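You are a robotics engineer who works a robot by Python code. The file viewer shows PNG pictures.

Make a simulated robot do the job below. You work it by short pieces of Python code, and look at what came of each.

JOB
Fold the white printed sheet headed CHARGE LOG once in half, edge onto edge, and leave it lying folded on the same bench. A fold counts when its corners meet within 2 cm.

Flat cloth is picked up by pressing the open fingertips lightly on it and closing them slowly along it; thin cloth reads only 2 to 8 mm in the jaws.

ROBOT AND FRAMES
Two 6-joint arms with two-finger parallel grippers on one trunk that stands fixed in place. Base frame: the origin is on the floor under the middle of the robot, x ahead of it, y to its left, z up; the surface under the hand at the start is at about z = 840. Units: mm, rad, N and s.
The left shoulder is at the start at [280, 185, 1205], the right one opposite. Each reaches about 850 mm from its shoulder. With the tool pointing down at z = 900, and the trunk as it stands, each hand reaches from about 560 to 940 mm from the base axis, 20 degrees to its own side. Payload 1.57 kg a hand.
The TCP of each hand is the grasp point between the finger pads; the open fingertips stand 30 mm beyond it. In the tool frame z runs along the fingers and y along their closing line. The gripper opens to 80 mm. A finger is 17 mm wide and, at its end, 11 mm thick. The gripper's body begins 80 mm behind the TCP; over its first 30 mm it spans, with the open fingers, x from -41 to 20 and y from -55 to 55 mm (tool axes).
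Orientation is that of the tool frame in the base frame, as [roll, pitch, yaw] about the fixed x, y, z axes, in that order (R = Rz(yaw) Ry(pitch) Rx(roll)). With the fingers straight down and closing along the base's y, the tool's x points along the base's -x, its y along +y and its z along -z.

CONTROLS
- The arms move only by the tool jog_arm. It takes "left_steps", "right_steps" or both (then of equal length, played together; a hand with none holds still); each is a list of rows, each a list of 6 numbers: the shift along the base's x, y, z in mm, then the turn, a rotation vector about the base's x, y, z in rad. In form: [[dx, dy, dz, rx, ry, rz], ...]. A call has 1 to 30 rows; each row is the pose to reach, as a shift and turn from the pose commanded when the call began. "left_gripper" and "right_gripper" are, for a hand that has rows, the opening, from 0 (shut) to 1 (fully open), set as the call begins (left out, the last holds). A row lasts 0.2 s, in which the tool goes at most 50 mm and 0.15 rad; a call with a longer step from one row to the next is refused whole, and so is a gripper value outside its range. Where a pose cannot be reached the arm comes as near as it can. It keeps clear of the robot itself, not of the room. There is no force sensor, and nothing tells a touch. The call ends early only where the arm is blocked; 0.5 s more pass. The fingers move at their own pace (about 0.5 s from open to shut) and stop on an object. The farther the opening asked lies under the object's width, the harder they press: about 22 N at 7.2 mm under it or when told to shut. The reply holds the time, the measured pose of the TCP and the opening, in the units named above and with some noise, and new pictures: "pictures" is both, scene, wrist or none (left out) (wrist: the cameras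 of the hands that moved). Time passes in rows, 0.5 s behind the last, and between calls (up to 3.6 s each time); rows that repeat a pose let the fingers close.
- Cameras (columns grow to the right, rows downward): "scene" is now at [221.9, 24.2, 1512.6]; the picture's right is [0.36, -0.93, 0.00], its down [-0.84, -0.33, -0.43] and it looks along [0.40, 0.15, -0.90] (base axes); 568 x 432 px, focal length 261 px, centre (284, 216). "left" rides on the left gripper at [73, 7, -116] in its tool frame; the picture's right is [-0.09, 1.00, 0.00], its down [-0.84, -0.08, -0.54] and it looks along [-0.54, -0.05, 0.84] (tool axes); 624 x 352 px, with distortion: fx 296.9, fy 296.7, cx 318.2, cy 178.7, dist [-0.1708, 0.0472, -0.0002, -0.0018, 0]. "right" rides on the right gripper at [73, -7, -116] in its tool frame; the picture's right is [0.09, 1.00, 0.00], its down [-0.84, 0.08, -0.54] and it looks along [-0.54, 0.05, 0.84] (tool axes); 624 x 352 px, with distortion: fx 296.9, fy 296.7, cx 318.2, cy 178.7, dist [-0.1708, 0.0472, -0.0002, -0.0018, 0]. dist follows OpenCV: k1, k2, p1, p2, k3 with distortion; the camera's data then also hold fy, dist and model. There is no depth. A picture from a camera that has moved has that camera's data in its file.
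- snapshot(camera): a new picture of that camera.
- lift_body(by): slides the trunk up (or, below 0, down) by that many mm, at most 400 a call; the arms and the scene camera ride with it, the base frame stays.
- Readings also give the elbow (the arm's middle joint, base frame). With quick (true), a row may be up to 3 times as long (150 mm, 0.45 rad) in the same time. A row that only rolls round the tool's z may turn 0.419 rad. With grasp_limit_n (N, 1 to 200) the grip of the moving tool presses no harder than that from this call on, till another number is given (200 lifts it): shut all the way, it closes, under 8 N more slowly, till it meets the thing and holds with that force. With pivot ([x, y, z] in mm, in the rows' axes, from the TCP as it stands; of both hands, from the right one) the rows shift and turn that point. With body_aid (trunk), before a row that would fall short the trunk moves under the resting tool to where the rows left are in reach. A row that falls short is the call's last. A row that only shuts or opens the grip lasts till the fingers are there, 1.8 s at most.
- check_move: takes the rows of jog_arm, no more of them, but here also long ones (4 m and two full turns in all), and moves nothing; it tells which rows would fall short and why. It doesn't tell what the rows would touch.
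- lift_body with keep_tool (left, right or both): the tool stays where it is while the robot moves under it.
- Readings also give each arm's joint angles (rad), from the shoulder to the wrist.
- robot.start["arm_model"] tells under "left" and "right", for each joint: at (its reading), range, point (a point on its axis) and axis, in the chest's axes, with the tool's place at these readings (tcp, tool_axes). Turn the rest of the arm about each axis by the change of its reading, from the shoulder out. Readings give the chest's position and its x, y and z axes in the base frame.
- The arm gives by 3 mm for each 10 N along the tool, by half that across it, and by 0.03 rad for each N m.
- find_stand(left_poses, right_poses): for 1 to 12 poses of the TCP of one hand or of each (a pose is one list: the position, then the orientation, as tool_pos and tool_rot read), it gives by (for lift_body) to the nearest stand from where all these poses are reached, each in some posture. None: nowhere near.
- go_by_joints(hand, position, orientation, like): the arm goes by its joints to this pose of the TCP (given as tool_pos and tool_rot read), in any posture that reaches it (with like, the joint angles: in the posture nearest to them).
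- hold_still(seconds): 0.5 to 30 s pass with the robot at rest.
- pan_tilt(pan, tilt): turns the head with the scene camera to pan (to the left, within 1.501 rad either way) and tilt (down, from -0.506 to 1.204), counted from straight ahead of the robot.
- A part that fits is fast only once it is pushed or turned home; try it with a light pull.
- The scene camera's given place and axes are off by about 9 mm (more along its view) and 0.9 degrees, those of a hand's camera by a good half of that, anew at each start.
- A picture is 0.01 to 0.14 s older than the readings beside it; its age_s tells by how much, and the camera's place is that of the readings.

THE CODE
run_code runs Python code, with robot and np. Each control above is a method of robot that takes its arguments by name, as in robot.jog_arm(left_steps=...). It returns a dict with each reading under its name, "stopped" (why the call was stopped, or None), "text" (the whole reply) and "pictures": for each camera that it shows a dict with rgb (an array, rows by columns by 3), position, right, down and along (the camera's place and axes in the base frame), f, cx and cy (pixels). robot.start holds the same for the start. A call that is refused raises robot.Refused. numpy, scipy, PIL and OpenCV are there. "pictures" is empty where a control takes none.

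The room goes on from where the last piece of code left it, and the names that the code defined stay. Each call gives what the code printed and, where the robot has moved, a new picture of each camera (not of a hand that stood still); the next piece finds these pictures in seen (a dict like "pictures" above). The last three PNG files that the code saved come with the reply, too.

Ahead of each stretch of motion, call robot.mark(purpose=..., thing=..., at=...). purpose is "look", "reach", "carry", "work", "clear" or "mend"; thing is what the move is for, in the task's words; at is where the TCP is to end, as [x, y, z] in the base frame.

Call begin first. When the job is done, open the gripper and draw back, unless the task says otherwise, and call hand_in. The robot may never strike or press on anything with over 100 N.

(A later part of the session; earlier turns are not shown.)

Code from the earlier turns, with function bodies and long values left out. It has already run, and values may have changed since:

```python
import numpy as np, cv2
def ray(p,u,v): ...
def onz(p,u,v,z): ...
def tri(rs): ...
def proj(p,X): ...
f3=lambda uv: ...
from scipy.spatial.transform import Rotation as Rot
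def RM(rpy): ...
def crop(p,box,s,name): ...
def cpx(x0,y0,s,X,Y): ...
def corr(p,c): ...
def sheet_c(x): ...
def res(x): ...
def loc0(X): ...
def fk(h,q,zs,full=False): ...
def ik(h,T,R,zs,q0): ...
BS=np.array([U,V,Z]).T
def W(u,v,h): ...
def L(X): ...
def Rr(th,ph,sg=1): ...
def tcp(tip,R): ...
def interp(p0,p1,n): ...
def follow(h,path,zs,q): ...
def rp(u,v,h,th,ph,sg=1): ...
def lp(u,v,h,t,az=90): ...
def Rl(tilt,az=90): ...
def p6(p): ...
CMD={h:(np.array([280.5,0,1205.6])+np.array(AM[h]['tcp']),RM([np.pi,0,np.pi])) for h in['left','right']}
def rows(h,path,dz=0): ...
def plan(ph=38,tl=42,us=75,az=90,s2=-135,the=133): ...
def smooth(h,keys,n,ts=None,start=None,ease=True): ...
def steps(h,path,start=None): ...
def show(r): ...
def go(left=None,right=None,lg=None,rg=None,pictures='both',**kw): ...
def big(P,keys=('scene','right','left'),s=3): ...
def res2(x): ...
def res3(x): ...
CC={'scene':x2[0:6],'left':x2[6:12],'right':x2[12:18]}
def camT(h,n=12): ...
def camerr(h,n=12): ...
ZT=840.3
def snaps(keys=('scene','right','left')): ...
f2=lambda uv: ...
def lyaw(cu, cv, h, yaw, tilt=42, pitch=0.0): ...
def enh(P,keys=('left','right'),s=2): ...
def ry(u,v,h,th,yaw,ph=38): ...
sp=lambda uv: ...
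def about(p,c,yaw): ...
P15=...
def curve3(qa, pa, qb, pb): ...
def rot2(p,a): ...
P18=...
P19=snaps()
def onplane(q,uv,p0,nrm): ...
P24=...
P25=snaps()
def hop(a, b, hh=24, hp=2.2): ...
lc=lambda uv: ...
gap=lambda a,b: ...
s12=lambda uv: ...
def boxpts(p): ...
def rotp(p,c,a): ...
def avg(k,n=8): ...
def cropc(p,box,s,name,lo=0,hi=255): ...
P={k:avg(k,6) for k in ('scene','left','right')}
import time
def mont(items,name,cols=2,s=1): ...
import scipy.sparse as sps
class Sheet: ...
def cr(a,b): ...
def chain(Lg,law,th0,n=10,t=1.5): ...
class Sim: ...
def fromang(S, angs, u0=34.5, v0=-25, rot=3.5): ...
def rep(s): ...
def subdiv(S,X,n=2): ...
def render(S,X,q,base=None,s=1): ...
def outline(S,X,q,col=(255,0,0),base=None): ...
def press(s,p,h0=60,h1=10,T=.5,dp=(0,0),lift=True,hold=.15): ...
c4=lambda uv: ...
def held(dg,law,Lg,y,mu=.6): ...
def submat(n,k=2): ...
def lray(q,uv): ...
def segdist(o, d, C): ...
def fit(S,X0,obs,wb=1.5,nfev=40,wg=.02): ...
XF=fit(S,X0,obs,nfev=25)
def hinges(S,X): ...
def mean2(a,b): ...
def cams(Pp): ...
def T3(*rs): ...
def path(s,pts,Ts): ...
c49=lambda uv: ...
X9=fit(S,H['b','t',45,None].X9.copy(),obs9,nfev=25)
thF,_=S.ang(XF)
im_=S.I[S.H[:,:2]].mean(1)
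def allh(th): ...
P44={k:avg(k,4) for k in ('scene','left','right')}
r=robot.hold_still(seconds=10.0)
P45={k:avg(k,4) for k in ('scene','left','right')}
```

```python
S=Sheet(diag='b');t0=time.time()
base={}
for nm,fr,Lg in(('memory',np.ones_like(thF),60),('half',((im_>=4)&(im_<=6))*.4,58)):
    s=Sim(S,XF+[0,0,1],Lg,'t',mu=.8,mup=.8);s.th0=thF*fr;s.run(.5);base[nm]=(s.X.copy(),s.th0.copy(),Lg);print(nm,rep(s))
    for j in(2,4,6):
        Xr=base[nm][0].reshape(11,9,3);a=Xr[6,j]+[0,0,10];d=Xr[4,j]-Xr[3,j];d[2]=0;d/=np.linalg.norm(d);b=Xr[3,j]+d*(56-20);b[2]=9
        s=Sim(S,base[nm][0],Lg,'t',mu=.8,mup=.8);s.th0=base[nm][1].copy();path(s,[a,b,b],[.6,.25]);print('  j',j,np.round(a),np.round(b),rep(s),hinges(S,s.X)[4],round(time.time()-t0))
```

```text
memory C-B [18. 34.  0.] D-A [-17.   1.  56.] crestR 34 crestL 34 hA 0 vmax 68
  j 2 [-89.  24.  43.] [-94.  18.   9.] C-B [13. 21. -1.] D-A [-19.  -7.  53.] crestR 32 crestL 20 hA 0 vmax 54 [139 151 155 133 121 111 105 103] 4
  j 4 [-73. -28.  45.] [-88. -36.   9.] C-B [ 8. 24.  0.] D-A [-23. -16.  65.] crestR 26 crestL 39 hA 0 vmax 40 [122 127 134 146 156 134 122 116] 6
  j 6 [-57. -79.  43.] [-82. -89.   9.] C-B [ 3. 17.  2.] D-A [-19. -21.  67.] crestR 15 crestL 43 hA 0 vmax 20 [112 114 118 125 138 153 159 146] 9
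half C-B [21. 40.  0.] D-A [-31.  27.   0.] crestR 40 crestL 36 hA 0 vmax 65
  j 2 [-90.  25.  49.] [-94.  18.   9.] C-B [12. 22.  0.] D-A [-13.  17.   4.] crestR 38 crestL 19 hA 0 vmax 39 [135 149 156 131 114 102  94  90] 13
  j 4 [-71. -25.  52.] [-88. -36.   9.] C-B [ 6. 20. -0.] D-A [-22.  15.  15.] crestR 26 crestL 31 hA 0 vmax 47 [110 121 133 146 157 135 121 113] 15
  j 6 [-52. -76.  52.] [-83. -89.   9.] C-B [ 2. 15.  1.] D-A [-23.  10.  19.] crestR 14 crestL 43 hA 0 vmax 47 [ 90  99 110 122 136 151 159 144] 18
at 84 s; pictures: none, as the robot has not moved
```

```python
class SimQ(Sim):
    def __init__(s,S,X,Lg,ksm=1e6,**kw):
        super().__init__(S,X,Lg,'Q',**kw);_,G=S.ang(S.X0);c=G[:,:,2];nh=len(S.H)
        Kc=sps.csr_matrix((c.ravel(),(np.tile(np.arange(nh),4),S.H.T.ravel())),shape=(nh,S.n))
        s.KQ=(Kc.T@sps.diags(s.k)@Kc).tocsr();s.ks=ksm*S.m[0]
        wmax=np.sqrt(np.abs(s.KQ).sum(1).max()/S.m[0]+6*ksm);s.dt=min(1.3/wmax,8e-4)
    def run(s,T,fpath=None,pins=None):
        S=s.S;dt=s.dt;m=S.m[0];N=int(T/dt)
        for it in range(N):
            X,V=s.X,s.V
            e=X[S.E[:,1]]-X[S.E[:,0]];l=np.sqrt((e*e).sum(1));e/=l[:,None]
            dv=((V[S.E[:,1]]-V[S.E[:,0]])*e).sum(1)
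            F=S.SE@(e*(s.ks*(l-S.l0)+m*60*dv)[:,None])-s.KQ@X;F[:,2]-=9810*m
            V=(V+dt*F/m)*(1-s.damp*dt)
            if it%12==0: s.pairs();s.C=(sps.csr_matrix(s.C[0]),sps.csr_matrix(s.C[0].T),s.C[1],.5/((s.C[0]**2).sum(1)+1e-9))
            fs=[]
            if fpath is not None:
                c0=np.atleast_2d(fpath(it/N));c1=np.atleast_2d(fpath((it+1)/N));Y=s.SWs@X
                for c,cn in zip(c0,c1):
                    dd=Y-c;r=(dd*dd).sum(1);kk=np.argmin(r);r=np.sqrt(r[kk])
                    if r<7.5: fs.append([s.SW[kk],dd[kk]/r,r-7,(cn-c)/dt,np.zeros(3)])
            Wm,Wt,nn,wi=s.C;lam=np.zeros((len(nn),3));lf=np.zeros_like(V)
            if len(nn): gp=((Wm@X)*nn).sum(1)-s.t
            for k in range(2):
                for f in fs:
                    w,n,g,vf,lm=f;vr=w@V-vf+n*(g/dt if g>0 else .05*g/dt);p=lm-vr/(w@w);pn=max(p@n,0);pt=p-(p@n)*n
                    pt*=min(1,1.2*pn/(np.linalg.norm(pt)+1e-9));p=pn*n+pt;V+=np.outer(w,p-lm);f[4]=p
                if len(nn):
                    vr=Wm@V+nn*np.where(gp>0,gp/dt,.03*gp/dt)[:,None];p=lam-vr*wi[:,None];pn=(p*nn).sum(1);pt=p-pn[:,None]*nn;pn=np.maximum(pn,0)
                    pt*=np.minimum(1,s.mup*pn/(np.sqrt((pt*pt).sum(1))+1e-9))[:,None];p=pn[:,None]*nn+pt;V+=Wt@(p-lam);lam=p
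                p=lf-V;p[:,2]-=X[:,2]/dt;p[:,2]=np.maximum(p[:,2],0)
                p[:,:2]*=np.minimum(1,s.mu*p[:,2]/(np.hypot(p[:,0],p[:,1])+1e-9))[:,None];V+=p-lf;lf=p
            if pins is not None: pi,px=pins(it/N);V[pi]=(px-X[pi])/dt*.2
            s.V=V;s.X=X+dt*V
        s.time+=T;return s
def resample(S1,X1,S2):
    A=subdiv(S1,X1,3);from scipy.interpolate import RegularGridInterpolator as RG
    f=RG((np.linspace(0,1,A.shape[0]),np.linspace(0,1,A.shape[1])),A);return f(np.stack([S2.I/(S2.nx-1),S2.J/(S2.ny-1)],1))
t0=time.time();RQ={};S1=Sheet(diag='b');Xst=fromang(S1,[0,0,0,58,85,47,16,-1,-6]);items=[]
for (nx,ny),dg,Lg,ksm in(((21,17),'b',45,5e4),((21,17),'b',45,3e5),((21,17),'alt',45,5e4),((15,12),'b',50,5e4),((11,9),'b',65,3e4)):
    S2=Sheet(nx,ny,dg);s=SimQ(S2,resample(S1,Xst,S2),Lg,ksm,mu=.8,mup=.8).run(1.0);RQ[nx,dg,Lg,ksm]=s
    print(nx,dg,Lg,ksm,rep(s),'strain',np.round((np.linalg.norm(s.X[S2.E[:,0]]-s.X[S2.E[:,1]],axis=1)/S2.l0-1).min(),3),round(time.time()-t0))
```

```text
21 b 45 50000.0 C-B [ 0. 12.  1.] D-A [-5. 18. -0.] crestR 1 crestL 0 hA 0 vmax 2 strain -0.389 2
21 b 45 300000.0 C-B [12. 25.  0.] D-A [-23.  21.  -0.] crestR 36 crestL 30 hA 0 vmax 5 strain -0.072 4
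21 alt 45 50000.0 C-B [2. 1. 1.] D-A [ 2. -0.  1.] crestR 21 crestL 21 hA 0 vmax 7 strain -0.296 6
15 b 50 50000.0 C-B [ 5. 26.  1.] D-A [-11.  27.  -0.] crestR 1 crestL 0 hA 0 vmax 1 strain -0.296 6
11 b 65 30000.0 C-B [20. 87.  0.] D-A [-52.  69.  -0.] crestR 1 crestL 0 hA 0 vmax 1 strain -0.276 7
at 84 s; pictures: none, as the robot has not moved
```

```python
gp=lambda u,v,h,az,tilt:lyaw(u,v,h,az-90,tilt)
print(r['trunk travel left (down, up)'],r['left_joint angles'],r['right_joint angles'])
for h in('left','right'): print(h,[j['range'] for j in robot.start['arm_model'][h]['joints']] if 'joints' in robot.start['arm_model'][h] else robot.start['arm_model'][h])
for az,tl in((-95,60),(-105,58),(-115,55)):
    p=gp(-30,-128,5,az,tl);print(az,tl,Rot.from_matrix(p[1]@CMD['right'][1].T).magnitude())
    print(robot.check_move(right_steps=rows('right',[gp(-30,-175,35,az,tl),p]))['text'][:300])
for p in(gp(11,0,55,17,40),gp(14,-25,5,5.5,40)): print(robot.check_move(left_steps=rows('left',[p]))['text'][:200])
```

```text
[-870.0, 120.0] [0.077, 1.1, 0.0, 2.002, 0.717, 0.731, 0.038] [-0.41, 1.508, 0.0, 0.661, 0.557, 1.461, 1.152]
left {'at': [0.98018, -0.00611, 0.0, 2.23577, -0.00017, 0.91176, -0.98], 'range': [[-1.95477, 1.95477], [-0.31416, 2.70526], [0.0, 0.0], [0.03491, 2.56563], [-2.86234, 2.86234], [-2.00713, 2.00713], [-3.00197, 3.00197]], 'point': [[-0.1, 184.9, -99.9], [-0.1, 184.9, 0.1], [-0.4, 184.4, 98.7], [18.5, 212.7, 328.9], [71.7, 292.0, 299.9], [158.9, 422.2, 178.6], [158.9, 422.2, 108.6]], 'axis': [[-0.0001, 0.0, 1.0], [-0.8306, 0.5568, 0.0], [0.0, 0.0, 0.0], [-0.8306, 0.5568, 0.0], [-0.4403, -0.6569, 0.6121], [-0.8306, 0.5569, 0.0001], [-0.0001, -0.0003, 1.0]], 'slides': [False, False, False, False, False, False, False], 'tcp': [158.9, 422.2, -46.4], 'tool_axes':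 [[-1.0, -0.0002, -0.0001], [-0.0002, 1.0, 0.0003], [0.0001, 0.0003, -1.0]]}
right {'at': [-0.52482, 0.29252, 0.0, 1.94325, 0.0, 0.90565, 0.52465], 'range': [[-1.95477, 1.95477], [-0.31416, 2.70526], [0.0, 0.0], [0.03491, 2.56563], [-2.86234, 2.86234], [-2.00713, 2.00713], [-3.00197, 3.00197]], 'point': [[-0.1, -185.1, -99.9], [-0.1, -185.1, 0.1], [24.5, -170.8, 94.5], [111.3, -120.6, 304.5], [193.8, -72.8, 274.9], [328.7, 5.3, 152.7], [328.7, 5.3, 82.7]], 'axis': [[0.0001, 0.0, -1.0], [-0.5011, 0.8654, 0.0], [0.0, 0.0, 0.0], [-0.5011, 0.8654, 0.0], [0.681, 0.3944, -0.617], [-0.5012, 0.8654, 0.0], [0.0002, 0.0001, -1.0]], 'slides': [False, False, False, False, False, False, False], 'tcp': [328.7, 5.4, -72.3], 'tool_axes': [[-1.0, -0.0003, -0.0002], [-0.0003, 1.0, 0.0001], [0.0002, 0.0001, -1.0]]}
-95 60 0.47231842388767864
every row is in reach
-105 58 0.5109732261249839
every row is in reach
-115 55 0.5884762990690907
every row is in reach
every row is in reach
every row is in reach
at 84 s; pictures: scene
```

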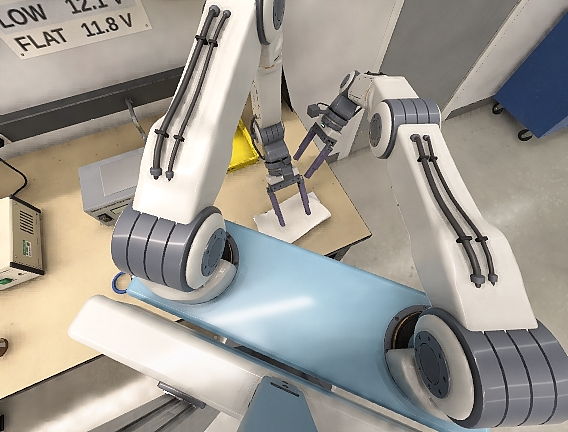

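```python
print('elbows now',L(r['left_elbow']),L(r['right_elbow']))
n=12
pr=smooth('right',[gp(45,-160,66,-85,50),gp(-8,-176,38,-93,58),gp(-28,-168,20,-95,60)],n)
pl=[CMD['left']]*2+smooth('left',[gp(-15,-10,64,11,40),gp(10,0,54,17,40)],n-2)
print(steps('right',pr),steps('left',pl),[round(gap(a,b)) for a,b in zip(pl,pr)])
for h,pp in(('left',pl),('right',pr)):
    for (q,e),p in list(zip(follow(h,pp,1274.5,r[h+'_joint angles']),pp))[::3]+[(ik(h,*pp[-1],1274.5,r[h+'_joint angles']),pp[-1])]: print(h,np.round(q,2),round(e,1),np.round(L(p[0]-155*p[1][:,2])))
print(gap(gp(14,-25,5,5.5,40),gp(-30,-128,5,-95,60)))
# wall behind the tray
q0=corr(P45['scene'],CC['scene']);print([np.round(L(onz(q0,*uv,ZT))) for uv in((60,150),(150,125),(285,88))])
```

```text
elbows now [ 72.96  15.05 548.3 ] [-108.24 -170.77  420.7 ]
(np.float64(19.596925881688986), 0.06507660676765308) (np.float64(8.19689658820108), 0.02827312531504803) [36, 43, 50, 60, 71, 83, 92, 99, 104, 108, 109, 110]
left [0.07 1.1  0.   2.01 0.72 0.73 0.04] 0.0 [ 64. -17. 210.]
left [0.11 1.1  0.   2.   0.71 0.73 0.04] 0.0 [ 73.  -9. 209.]
left [0.19 1.11 0.   1.98 0.7  0.74 0.05] 0.0 [ 93.   9. 206.]
left [0.26 1.13 0.   1.95 0.71 0.74 0.06] 0.0 [111.  26. 200.]
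left [0.29 1.14 0.   1.94 0.71 0.74 0.06] 0.0 [118.  33. 196.]
right [-0.39  1.5   0.    0.7   0.57  1.44  1.07] 0.0 [ 117. -224.  229.]
right [-0.3   1.5   0.    0.8   0.64  1.41  0.78] 0.0 [  85. -263.  208.]
right [-0.18  1.55  0.    0.83  0.69  1.44  0.58] 0.0 [  43. -306.  175.]
right [-0.07  1.57  0.    1.    0.77  1.4   0.46] 0.0 [ -17. -327.  135.]
right [-0.04  1.6   0.    1.07  0.8   1.36  0.39] 0.0 [ -41. -322.  112.]
42.036153512523775
[array([529., 627.,   0.]), array([529., 313.,   0.]), array([ 528., -231.,    0.])]
at 84 s; pictures: none, as the robot has not moved
```

```python
robot.mark(purpose='mend',thing='sheet: hold its lower layer and square the upper edge',at=[float(x) for x in pr[-1][0]])
r46=go(left=pl,right=pr,rg=0.22,pictures=None)
P46={k:avg(k,4) for k in ('scene','left','right')}
enh(P46);cropc(P46['scene'],(230,170,350,260),8,'scene.png',40,255)
```

```text
t 87.0 stopped None chest [280.4, 0.7, 1274.0]
left tip [ 3.78  0.42 52.09] err [-0.39  2.2  -1.98] rot err mrad [0.03 4.06 1.33] open 69.6 q [0.295, 1.15, 0.0, 1.934, 0.712, 0.745, 0.059]
right tip [ -27.11 -161.46   20.82] err [0.34 0.62 0.9 ] rot err mrad [-3.07  1.58 -1.82] open 18.2 q [-0.044, 1.595, 0.0, 1.066, 0.803, 1.354, 0.394]
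at 87 s; pictures: scene, right, left, left.png, right.png, scene.png
```

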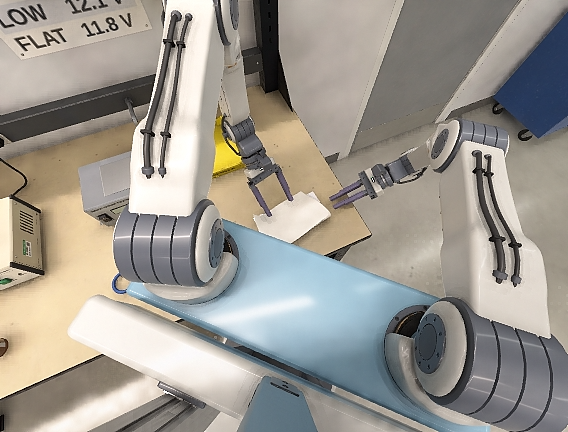

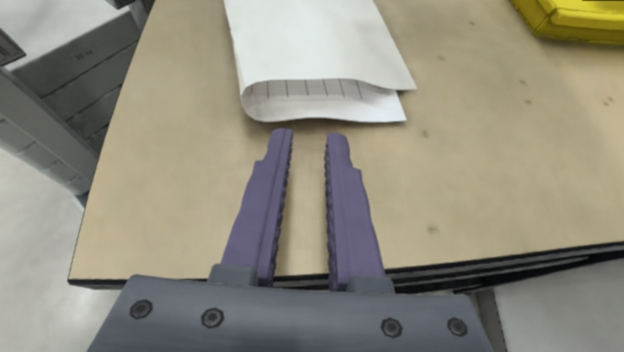

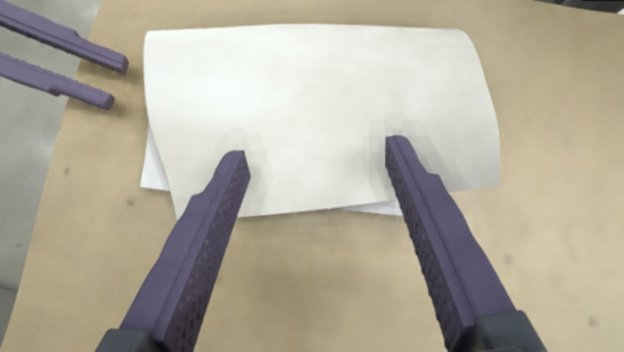

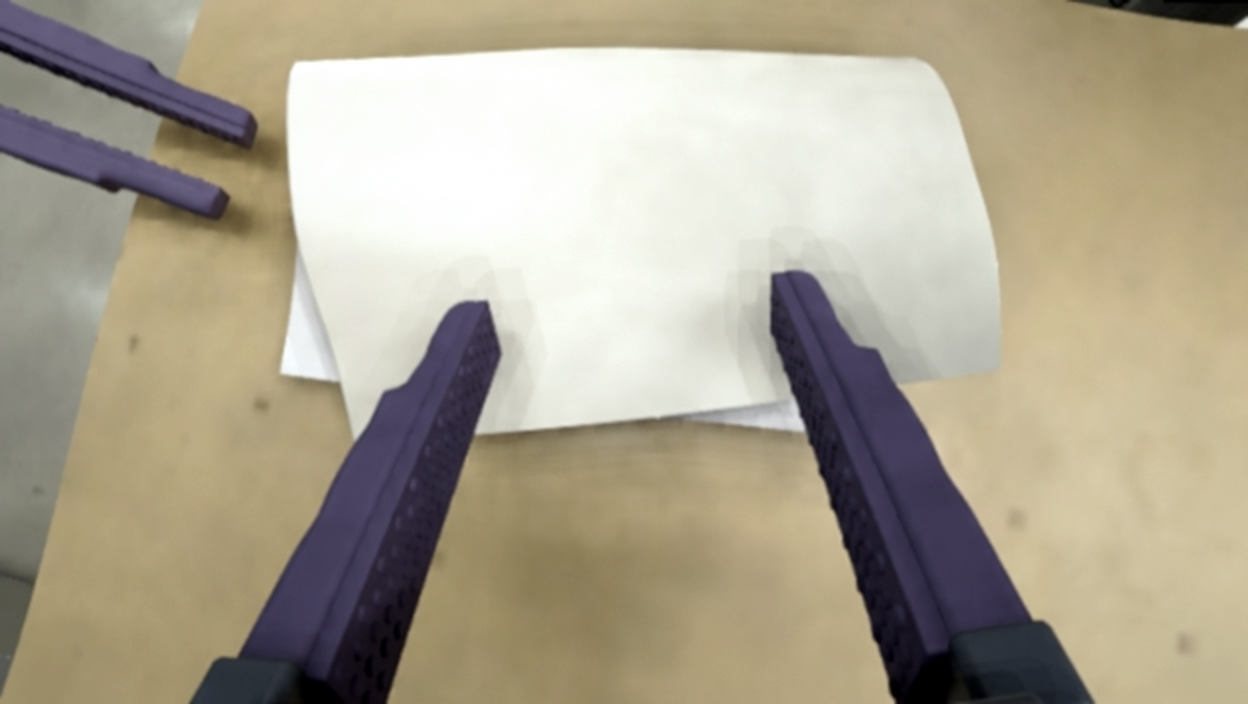

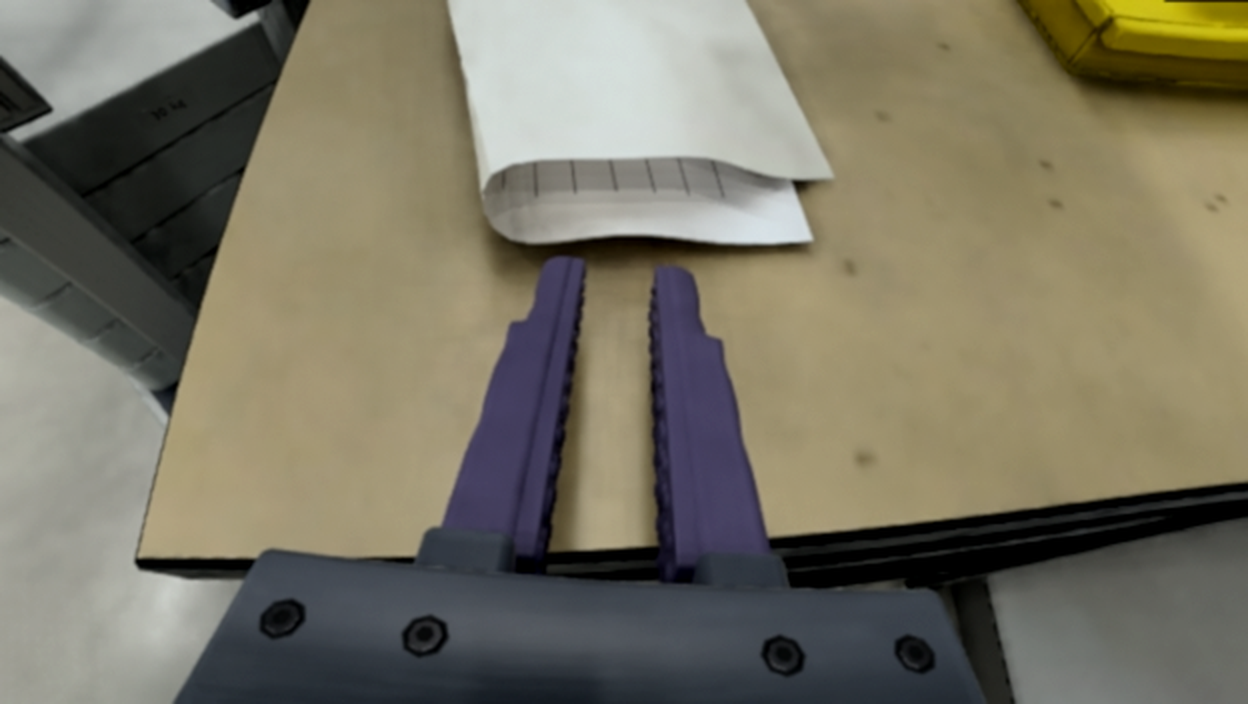

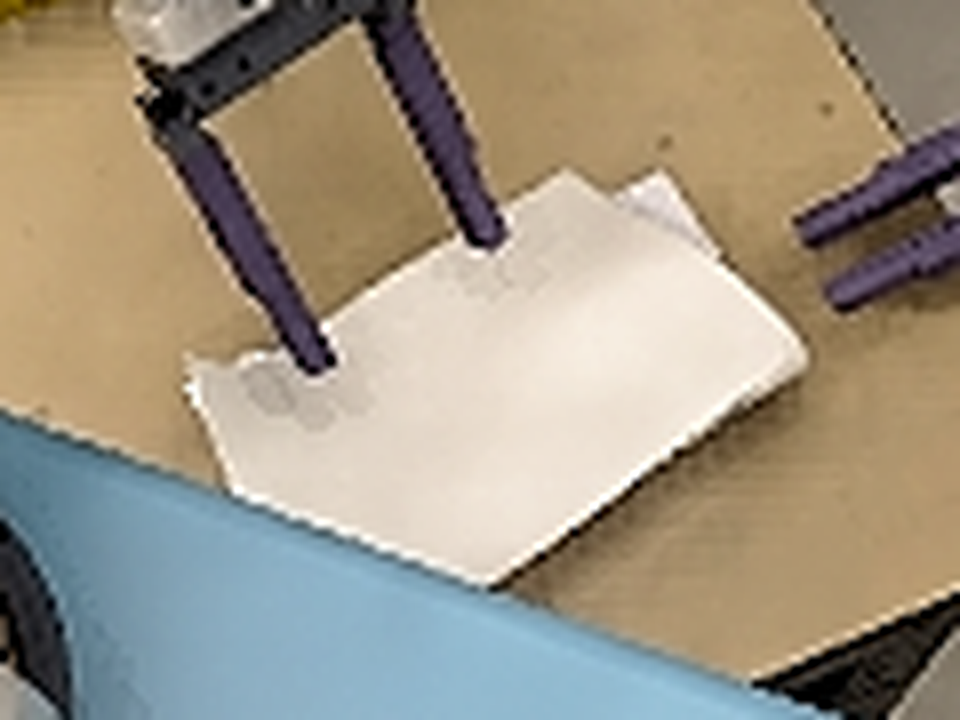

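```python
R8=avg('right',10);cropc(R8,(210,0,430,140),6,'m1.png',40,235)
a,b,c=cams(P46);print(L(a['position']),L(b['position']))
print('B',T3((a,f2((281,373))),(b,f2((813,240))),(c,sp((662,172)))))
print('C',T3((b,f2((833,178))),(c,sp((567,170)))))
print('D',T3((a,f2((1001,370))),(c,sp((190,362))),(cams(P45)[0],f2((1072,531)))))
print('top right edge')
for p,e in curve3(b,[f2(x) for x in[(487,180),(510,165),(540,160),(600,158),(660,157),(700,158),(740,167),(780,178),(810,180)]],a,[f2(x) for x in[(293,65),(287,100),(289,170),(297,240),(320,315),(340,382),(353,438),(358,460)]]): print(np.round(p),e)
print('bottom right edge on line')
Bp=T3((a,f2((281,373))),(b,f2((813,240))))[0];nrm=BS@np.array([-.096,.995,0])
for x in[(483,205),(495,230),(525,244),(570,241),(630,236),(690,239),(750,244),(813,240)]: print(np.round(L(onplane(b,f2(x),W(*Bp),nrm))))
print('far top, two left views')
a0=cams(P45)[0]
for p,e in curve3(a0,[f2(x) for x in[(459,657),(520,645),(600,628),(700,604),(790,578),(843,561),(990,533),(1030,532),(1072,531)]],a,[f2(x) for x in[(350,450),(475,435),(560,428),(660,417),(790,400),(900,383),(950,376),(1001,370)]]): print(np.round(p),e)
print('far bottom')
for p,e in curve3(a0,[f2(x) for x in[(425,606),(800,577),(850,572)]],a,[f2(x) for x in[(281,373),(338,381),(690,421),(805,432),(900,440)]]): print(np.round(p),e)
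```

```text
[ 30.08  17.5  199.39] [ -38.82 -254.24  160.5 ]
B (array([  42.3, -129.5,    3.5]), [0.5, 0.5, 0.8])
C (array([ 59.3, -95.1,  -0.2]), [0.8, 0.8])
D (array([ 2.1, 83.8, 73.3]), [0.8, 2.1, 1.3])
top right edge
[ -64. -137.   36.] 1.3
[ -59. -133.   39.] 0.0
[ -50. -132.   39.] 0.0
[ -33. -127.   36.] 0.0
[ -15. -122.   32.] 0.1
[  -2. -118.   28.] 0.1
[  14. -112.   19.] 0.0
[  32. -106.    9.] 0.0
[  47. -100.    3.] 0.1
bottom right edge on line
[ -67. -140.   29.]
[ -65. -140.   18.]
[ -56. -139.   10.]
[ -42. -137.   10.]
[ -23. -136.   10.]
[  -3. -134.    7.]
[  19. -131.    2.]
[  42. -129.    3.]
far top, two left views
[ 64. -99.  -9.] 0.0
[ 55. -72.  -0.] 0.2
[ 44. -41.  10.] 0.1
[33. -7. 18.] 0.1
[23. 22. 24.] 0.2
[18. 38. 27.] 0.1
[ 6. 72. 55.] 0.1
[ 4. 78. 65.] 0.0
[ 3. 84. 75.] 0.1
far bottom
[  40. -106.    6.] 0.1
[25. 27. 15.] 0.1
[24. 43. 18.] 0.2
at 87 s; pictures: m1.png
```

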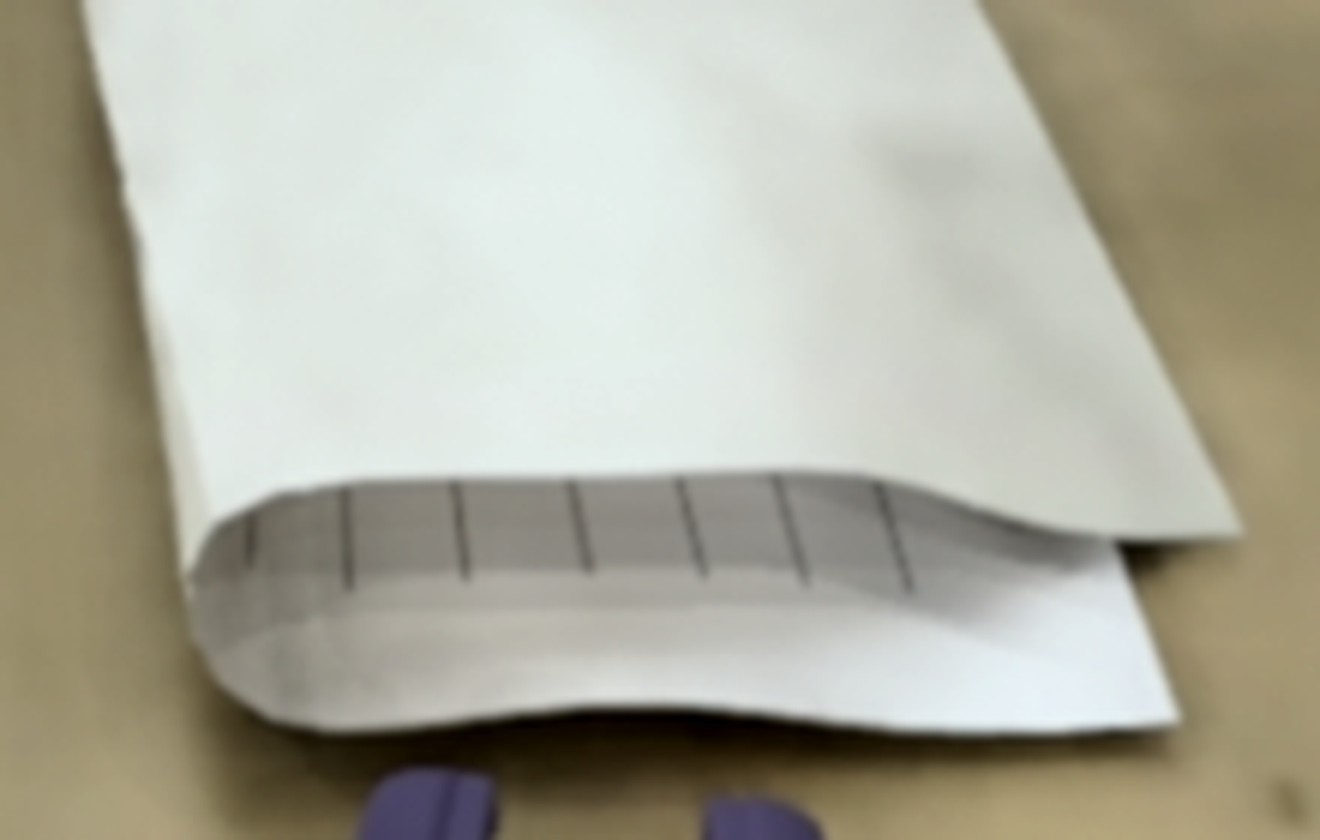

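```python
n=9
pr=smooth('right',[gp(-30,-148,21.5,-93,60),gp(-31,-135,20,-91,60),gp(-31.5,-128,11,-90,60),gp(-31.5,-127,4.8,-90,60)],n)
pl=smooth('left',[gp(10,-1,32,17,40),gp(10,-3,19,17,40)],n)
print(steps('right',pr),steps('left',pl),min(gap(a,b) for a,b in zip(pl,pr)))
robot.mark(purpose='mend',thing='sheet: hold its lower layer and square the upper edge',at=[float(x) for x in pr[-1][0]])
r47=go(left=pl,right=pr,pictures=None)
P47={k:avg(k,3) for k in ('scene','left','right')}
enh(P47);cropc(P47['scene'],(230,170,350,260),8,'scene.png',40,255)
```

```text
(np.float64(6.336427633686282), 0.016910466294936477) (np.float64(4.861392903829531), 1.3514414778613332e-16) 59.22754181102733
t 89.6 stopped None chest [280.2, 0.7, 1274.1]
left tip [ 4.18 -5.3  18.29] err [-0.   -0.52 -0.78] rot err mrad [0.03 4.06 1.33] open 69.6 q [0.284, 1.253, 0.0, 1.852, 0.737, 0.728, 0.04]
right tip [ -31.21 -121.01    7.41] err [ 0.26 -0.18  2.3 ] rot err mrad [11.8  -1.27 -0.58] open 16.9 q [-0.124, 1.621, 0.0, 1.084, 0.808, 1.34, 0.358]
at 90 s; pictures: scene, right, left, left.png, right.png, scene.png
```

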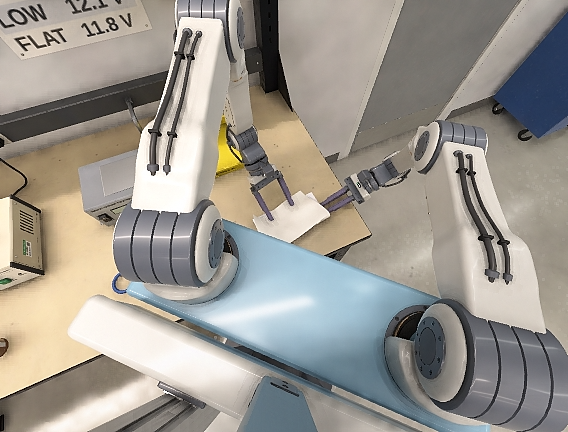

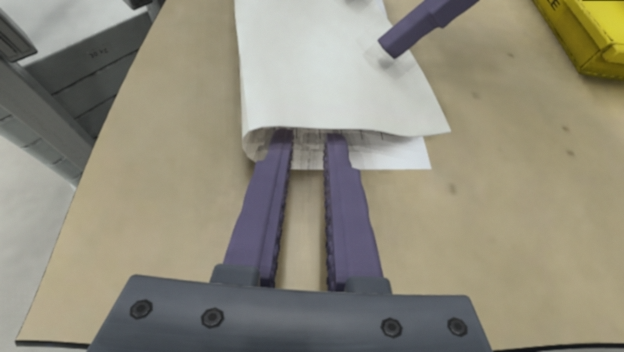

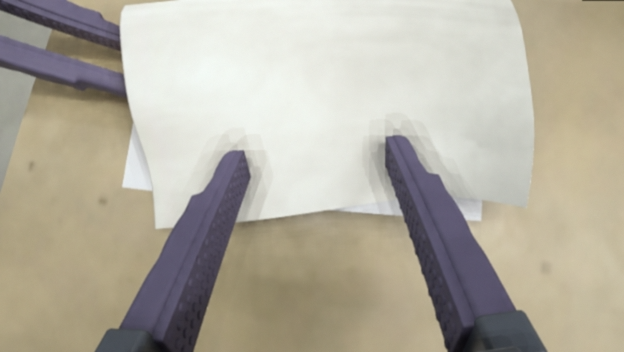

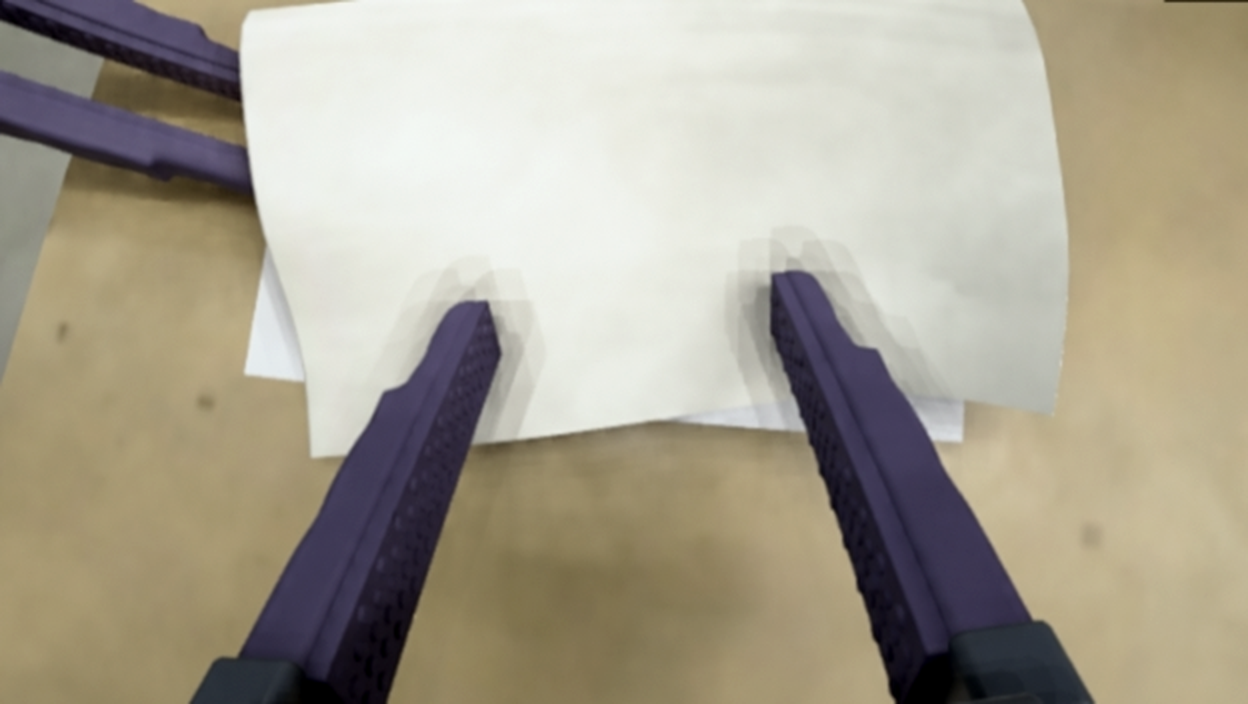

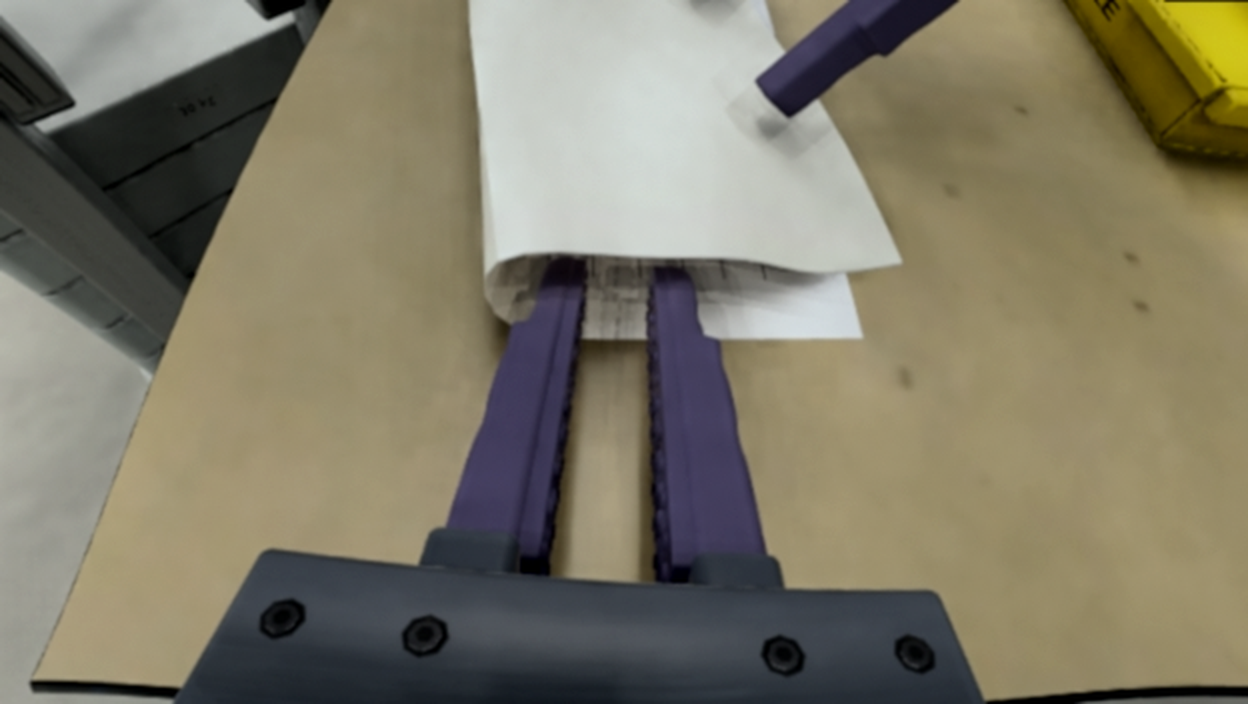

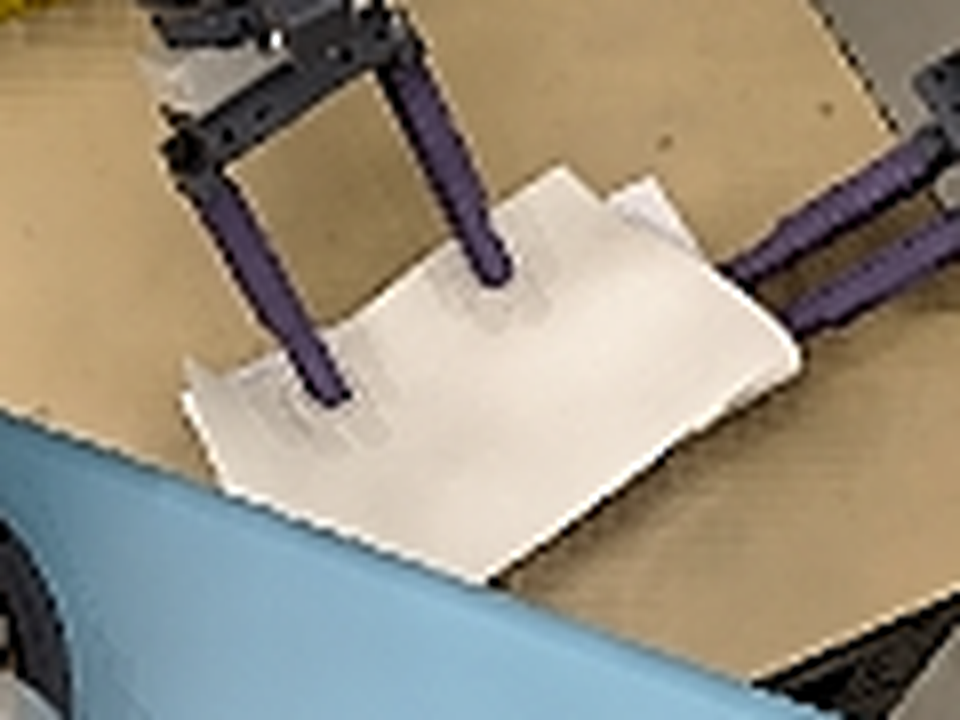

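```python
a,b,c=cams(P47)
print('B',T3((a,f2((245,373))),(b,f2((862,338))),(c,sp((652,177)))))
print('C',T3((a,f2((312,457))),(b,f2((902,263))),(c,sp((562,165)))))
print('D',T3((a,f2((1054,414))),(c,sp((186,358)))))
print('A',[np.round(L(onz(a,*f2((962,441)),ZT+h))) for h in(1,10,20)])
print('far top',[np.round(L(onz(a,*f2(p),ZT+h))) for p,h in(((475,444),6),((670,418),10),((790,401),14))])
```

```text
B (array([  43.2, -125.7,   -0.3]), [0.6, 0.7, 1.2])
C (array([ 62.7, -94.1,  -0.6]), [0.2, 0.5, 0.7])
D (array([11.2, 83. , 55.8]), [0.8, 0.8])
A [array([16., 92.,  1.]), array([17., 88., 10.]), array([18., 83., 20.])]
far top [array([ 46., -41.,   6.]), array([27., 10., 10.]), array([16., 39., 14.])]
at 90 s; pictures: none, as the robot has not moved
```

```python
pl=smooth('left',[gp(10,-4,11.5,16.5,40),gp(10,-14,9.3,11,40),gp(9.5,-29,9,3,40)],9)
print(steps('left',pl),min(gap(a,CMD['right']) for a in pl))
robot.mark(purpose='mend',thing='sheet: slide the upper edge onto the lower edge',at=[float(x) for x in pl[-1][0]])
r48=go(left=pl,pictures=None)
P48={k:avg(k,3) for k in ('scene','left','right')}
enh(P48);cropc(P48['scene'],(230,170,350,260),8,'scene.png',40,255)
```

```text
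(np.float64(6.43192950148162), 0.04091014215091198) 33.22249327514366
t 91.8 stopped None chest [280.2, 0.7, 1274.1]
left tip [  5.18 -30.33   8.87] err [ 1.73 -0.99 -0.18] rot err mrad [-1.37  2.8  -0.27] open 69.5 q [0.152, 1.307, 0.0, 1.676, 0.562, 0.829, 0.129]
right tip [ -31.28 -121.08    7.41] err [ 0.19 -0.26  2.3 ] rot err mrad [11.8  -1.27 -0.58] open 16.9 q [-0.124, 1.621, 0.0, 1.084, 0.808, 1.34, 0.358]
at 92 s; pictures: scene, left, left.png, right.png, scene.png
```

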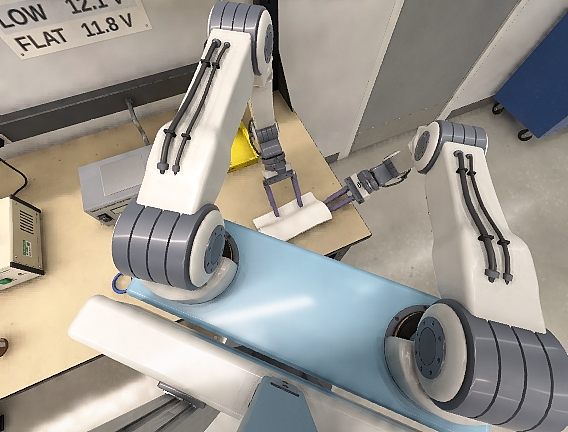

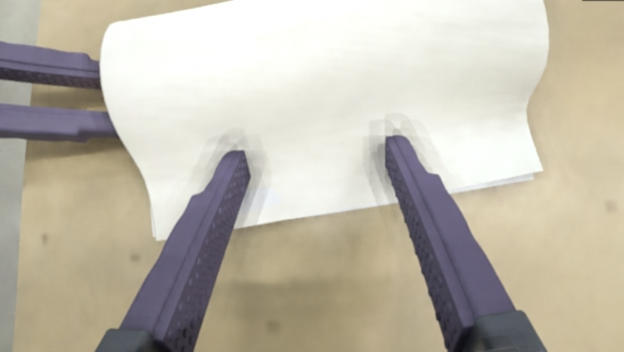

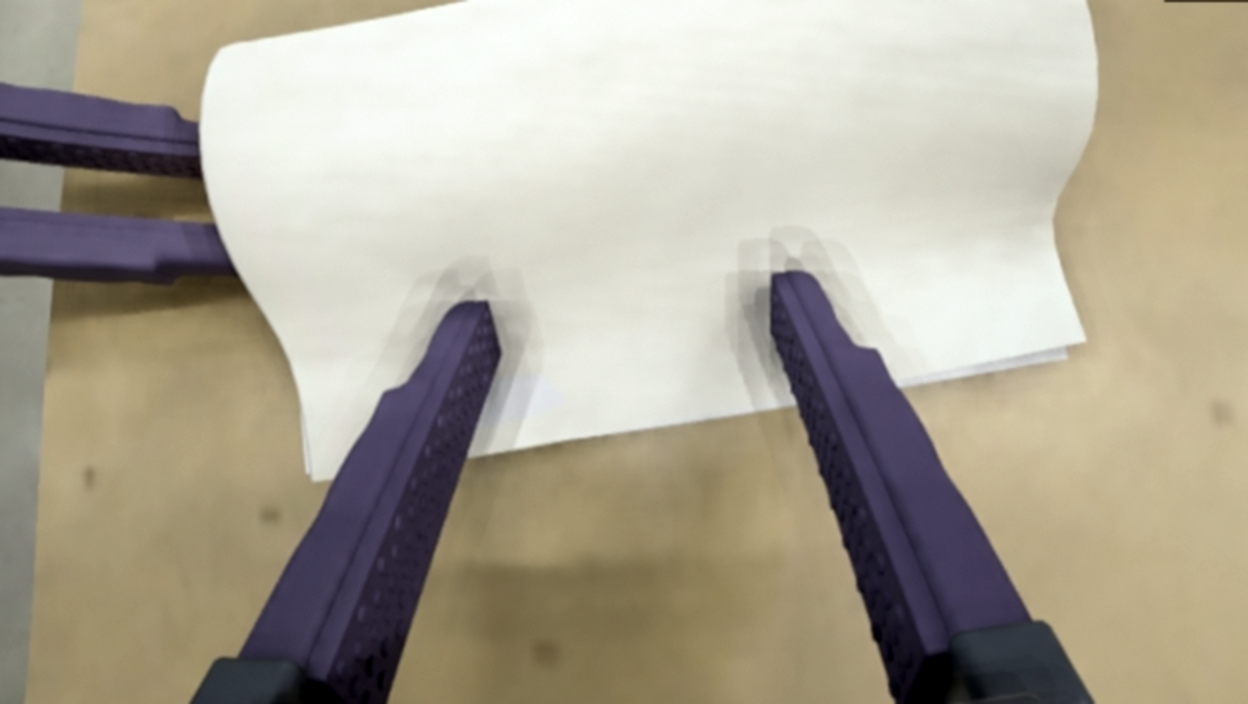

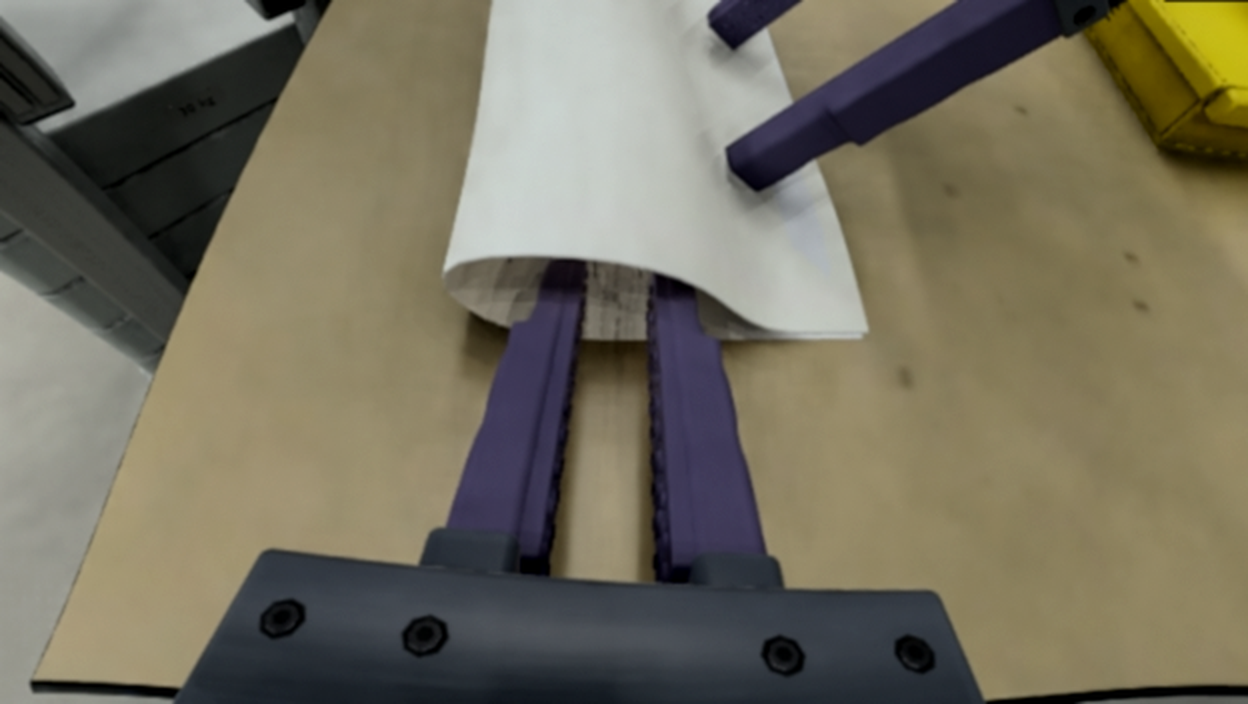

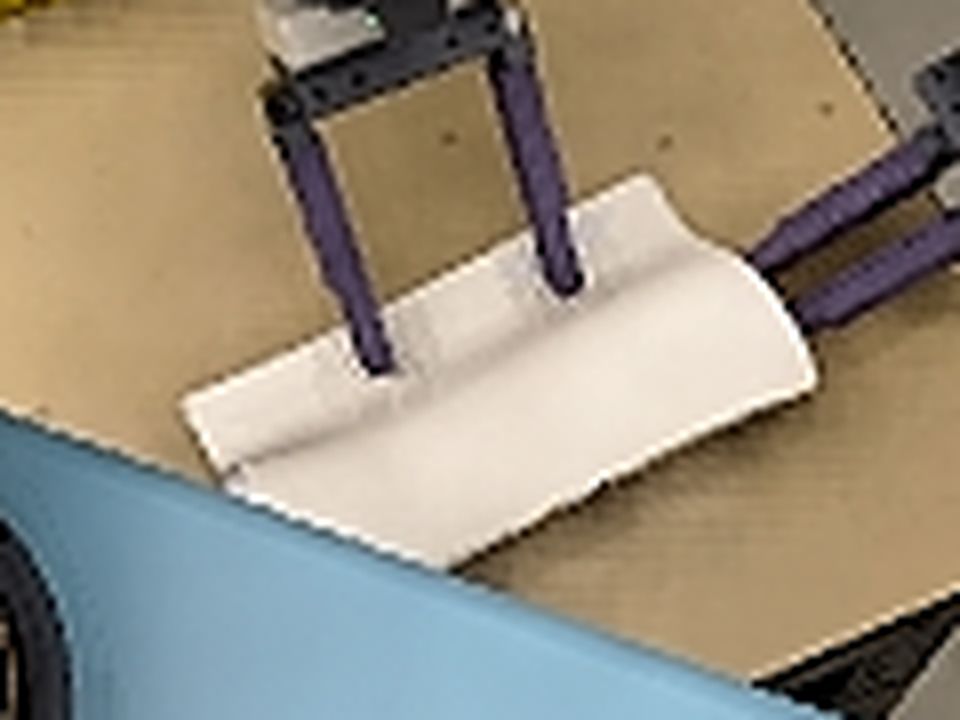

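```python
a,b,c=cams(P48)
print('C',T3((a,f2((313,480))),(b,f2((867,332)))),'B',T3((a,f2((306,473))),(b,f2((863,338)))))
print('D',T3((a,f2((1085,341))),(c,sp((181,402)))),'A',[np.round(L(onz(a,*f2((1067,357)),ZT+h))) for h in(1,6)])
pts=curve3(b,[f2(x) for x in[(867,332),(800,332),(765,328),(735,312),(700,288),(650,270),(600,261),(540,256),(490,257),(460,262),(446,271)]],a,[f2(x) for x in[(313,480),(305,420),(290,360),(250,295),(220,235),(202,170),(201,110),(215,58),(225,46)]])
Xp=np.array([p for p,e in pts]);sl=np.r_[0,np.cumsum(np.linalg.norm(np.diff(Xp,axis=0),axis=1))]
for (p,e),s_ in zip(pts,sl): print(np.round(p),e,round(s_))
nrm=BS@np.array([-.122,.9925,0])
print([np.round(L(onplane(b,f2(x),W(43,-126,1),nrm))).tolist() for x in[(460,262),(444,275),(452,295),(480,316),(510,328),(590,339),(720,340)]])
obs48=[(a,f2,1,dict(C=[(313,480)],B=[(306,473)],D=[(1085,341)],A=[(1067,357)],farT=[(470,458),(600,434),(790,405),(900,385),(1000,360)],farB=[(960,378)],
   rightT=[(305,420),(290,360),(250,295),(220,235),(202,170),(201,110),(215,58)],leftT=[(1062,280),(1052,220),(1075,170),(1095,120),(1098,65),(1087,5)],fold=[(260,39),(360,22),(460,2)])),
  (b,f2,1,dict(C=[(867,332)],B=[(863,338)],rightT=[(800,332),(765,328),(735,312),(700,288),(650,270),(600,261),(540,256),(490,257),(460,262),(444,275)],rightB=[(452,295),(480,316),(510,328),(590,339),(720,340)],fold=[(452,230),(475,120),(491,5)],farT=[(843,235),(820,170),(790,90),(768,30)])),
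  (c,sp,.4,dict(D=[(181,402)],fold=[(790,396),(680,447),(560,510),(455,570)],rightT=[(700,238),(760,272),(800,325),(817,380)],leftT=[(222,478)]))]
S=Sheet(diag='b');X48=fit(S,resample(S,X9,S)+[12,-33,0],obs48,nfev=25)
for j in(0,2,4,6,8): print(j,np.round(X48.reshape(11,9,3)[:,j]).astype(int).tolist())
```

```text
C (array([  45.6, -123.3,   -0.4]), [1.0, 1.0]) B (array([  43.7, -125.7,   -0.3]), [0.9, 0.9])
D (array([15.3, 88. , 12. ]), [0.6, 0.6]) A [array([19., 90.,  1.]), array([19., 87.,  6.])]
[  44. -124.    0.] 0.1 0
[  21. -127.    3.] 0.0 23
[   9. -130.    7.] 0.0 36
[  -2. -132.   17.] 0.1 51
[ -13. -133.   28.] 0.0 67
[ -26. -134.   35.] 0.1 82
[ -38. -135.   39.] 0.0 95
[ -52. -136.   39.] 0.0 108
[ -63. -136.   38.] 0.1 120
[ -70. -136.   35.] 0.0 128
[ -73. -138.   33.] 0.8 131
[[-69.0, -140.0, 40.0], [-73.0, -140.0, 36.0], [-73.0, -140.0, 27.0], [-68.0, -140.0, 17.0], [-61.0, -139.0, 11.0], [-40.0, -136.0, 4.0], [-3.0, -132.0, 1.0]]
cost 69.6 img rms 0.79
0 [[19, 88, 3], [-9, 85, 0], [-36, 82, 0], [-64, 79, 0], [-92, 76, 1], [-98, 76, 29], [-74, 78, 43], [-46, 81, 45], [-27, 84, 25], [-11, 86, 2], [16, 89, 10]]
2 [[25, 35, 0], [-3, 32, 0], [-30, 29, 0], [-58, 25, 0], [-86, 22, 2], [-93, 22, 30], [-69, 25, 44], [-41, 27, 44], [-22, 30, 23], [-3, 32, 3], [24, 37, 0]]
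4 [[31, -19, 0], [3, -22, 0], [-24, -25, 0], [-52, -28, 0], [-80, -31, 4], [-88, -32, 30], [-63, -29, 44], [-35, -26, 42], [-15, -24, 23], [4, -21, 3], [32, -17, 0]]
6 [[37, -72, 1], [9, -76, 0], [-18, -79, 0], [-46, -82, 0], [-73, -85, 5], [-83, -85, 31], [-57, -83, 42], [-30, -80, 40], [-10, -77, 21], [11, -74, 2], [39, -70, 0]]
8 [[43, -126, -1], [16, -129, 0], [-12, -132, 0], [-40, -136, 1], [-67, -139, 8], [-80, -139, 33], [-53, -136, 41], [-25, -134, 36], [-4, -131, 18], [18, -127, 0], [45, -124, -1]]
at 92 s; pictures: none, as the robot has not moved
```

```python
AZ=-173.5
pr1=[CMD['right']]*1+smooth('right',[gp(-31.5,-130,10.5,-90,60),gp(-30,-150,13,-90,60),gp(-32,-168,24,-94,58)],4,ease=False)
pr2=smooth('right',[gp(-48,-168,56,-112,50),gp(-68,-115,68,-140,39),gp(-74,-55,64,-165,32),gp(-72,-30,54,AZ,30)],14,start=pr1[-1])
pl1=[gp(9.5,-29,7,3,40)]+[gp(9.5,-29,5.3,3,40)]*4
print(steps('right',pr1+pr2),[round(gap(pl1[-1],p)) for p in pr1+pr2])
for (q,e) in follow('right',pr1+pr2,1274.5,r48['right_joint angles'])[::3]: print(np.round(q,2),round(e,1))
for p in pr2:
    print([np.round(L(p[0]+p[1]@[-8.5,y,30])).astype(int).tolist() for y in(-51,51)],end=' ')
print(robot.check_move(right_steps=rows('right',pr1+pr2+[gp(-95,-33,2.5,AZ,30)]))['text'])
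```

```text
(np.float64(19.538722852909622), 0.13433567002372987) [33, 47, 61, 71, 78, 83, 89, 94, 96, 95, 91, 86, 83, 81, 79, 76, 75, 72, 70]
[-0.13  1.62  0.    1.09  0.81  1.33  0.36] 0.0
[-0.06  1.6   0.    1.05  0.76  1.37  0.39] 0.0
[-0.02  1.4   0.    1.41  0.89  1.14  0.31] 0.0
[-0.01  1.19  0.    1.88  1.28  0.83  0.11] 0.0
[-0.19  1.08  0.    2.3   2.14  0.77 -0.31] 0.0
[-0.54  1.07  0.    2.47  2.78  0.93 -0.25] 0.0
[-0.68  1.07  0.    2.43  2.86  0.87  0.02] 25.5
[[-86, -162, 25], [15, -175, 25]] [[-89, -159, 35], [11, -181, 35]] [[-93, -154, 44], [5, -185, 44]] [[-96, -146, 51], [-2, -187, 51]] [[-98, -132, 56], [-10, -183, 55]] [[-100, -113, 60], [-19, -175, 59]] [[-101, -92, 62], [-29, -163, 62]] [[-101, -72, 62], [-38, -152, 63]] [[-99, -53, 62], [-46, -140, 62]] [[-95, -34, 61], [-53, -127, 61]] [[-91, -17, 60], [-58, -114, 60]] [[-87, -2, 59], [-63, -101, 59]] [[-83, 11, 54], [-66, -90, 54]] [[-79, 21, 50], [-68, -81, 50]] right hand would fall short: row 17, 18, 19, 20 (row 17: joint 4 at its end (1 is at the shoulder); short by 6.0 mm and 0.035 rad; the last pose is in reach with the trunk moved by -350.0 mm; with body_aid the robot looks for a place from which the rows are in reach)
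at 92 s; pictures: scene
```

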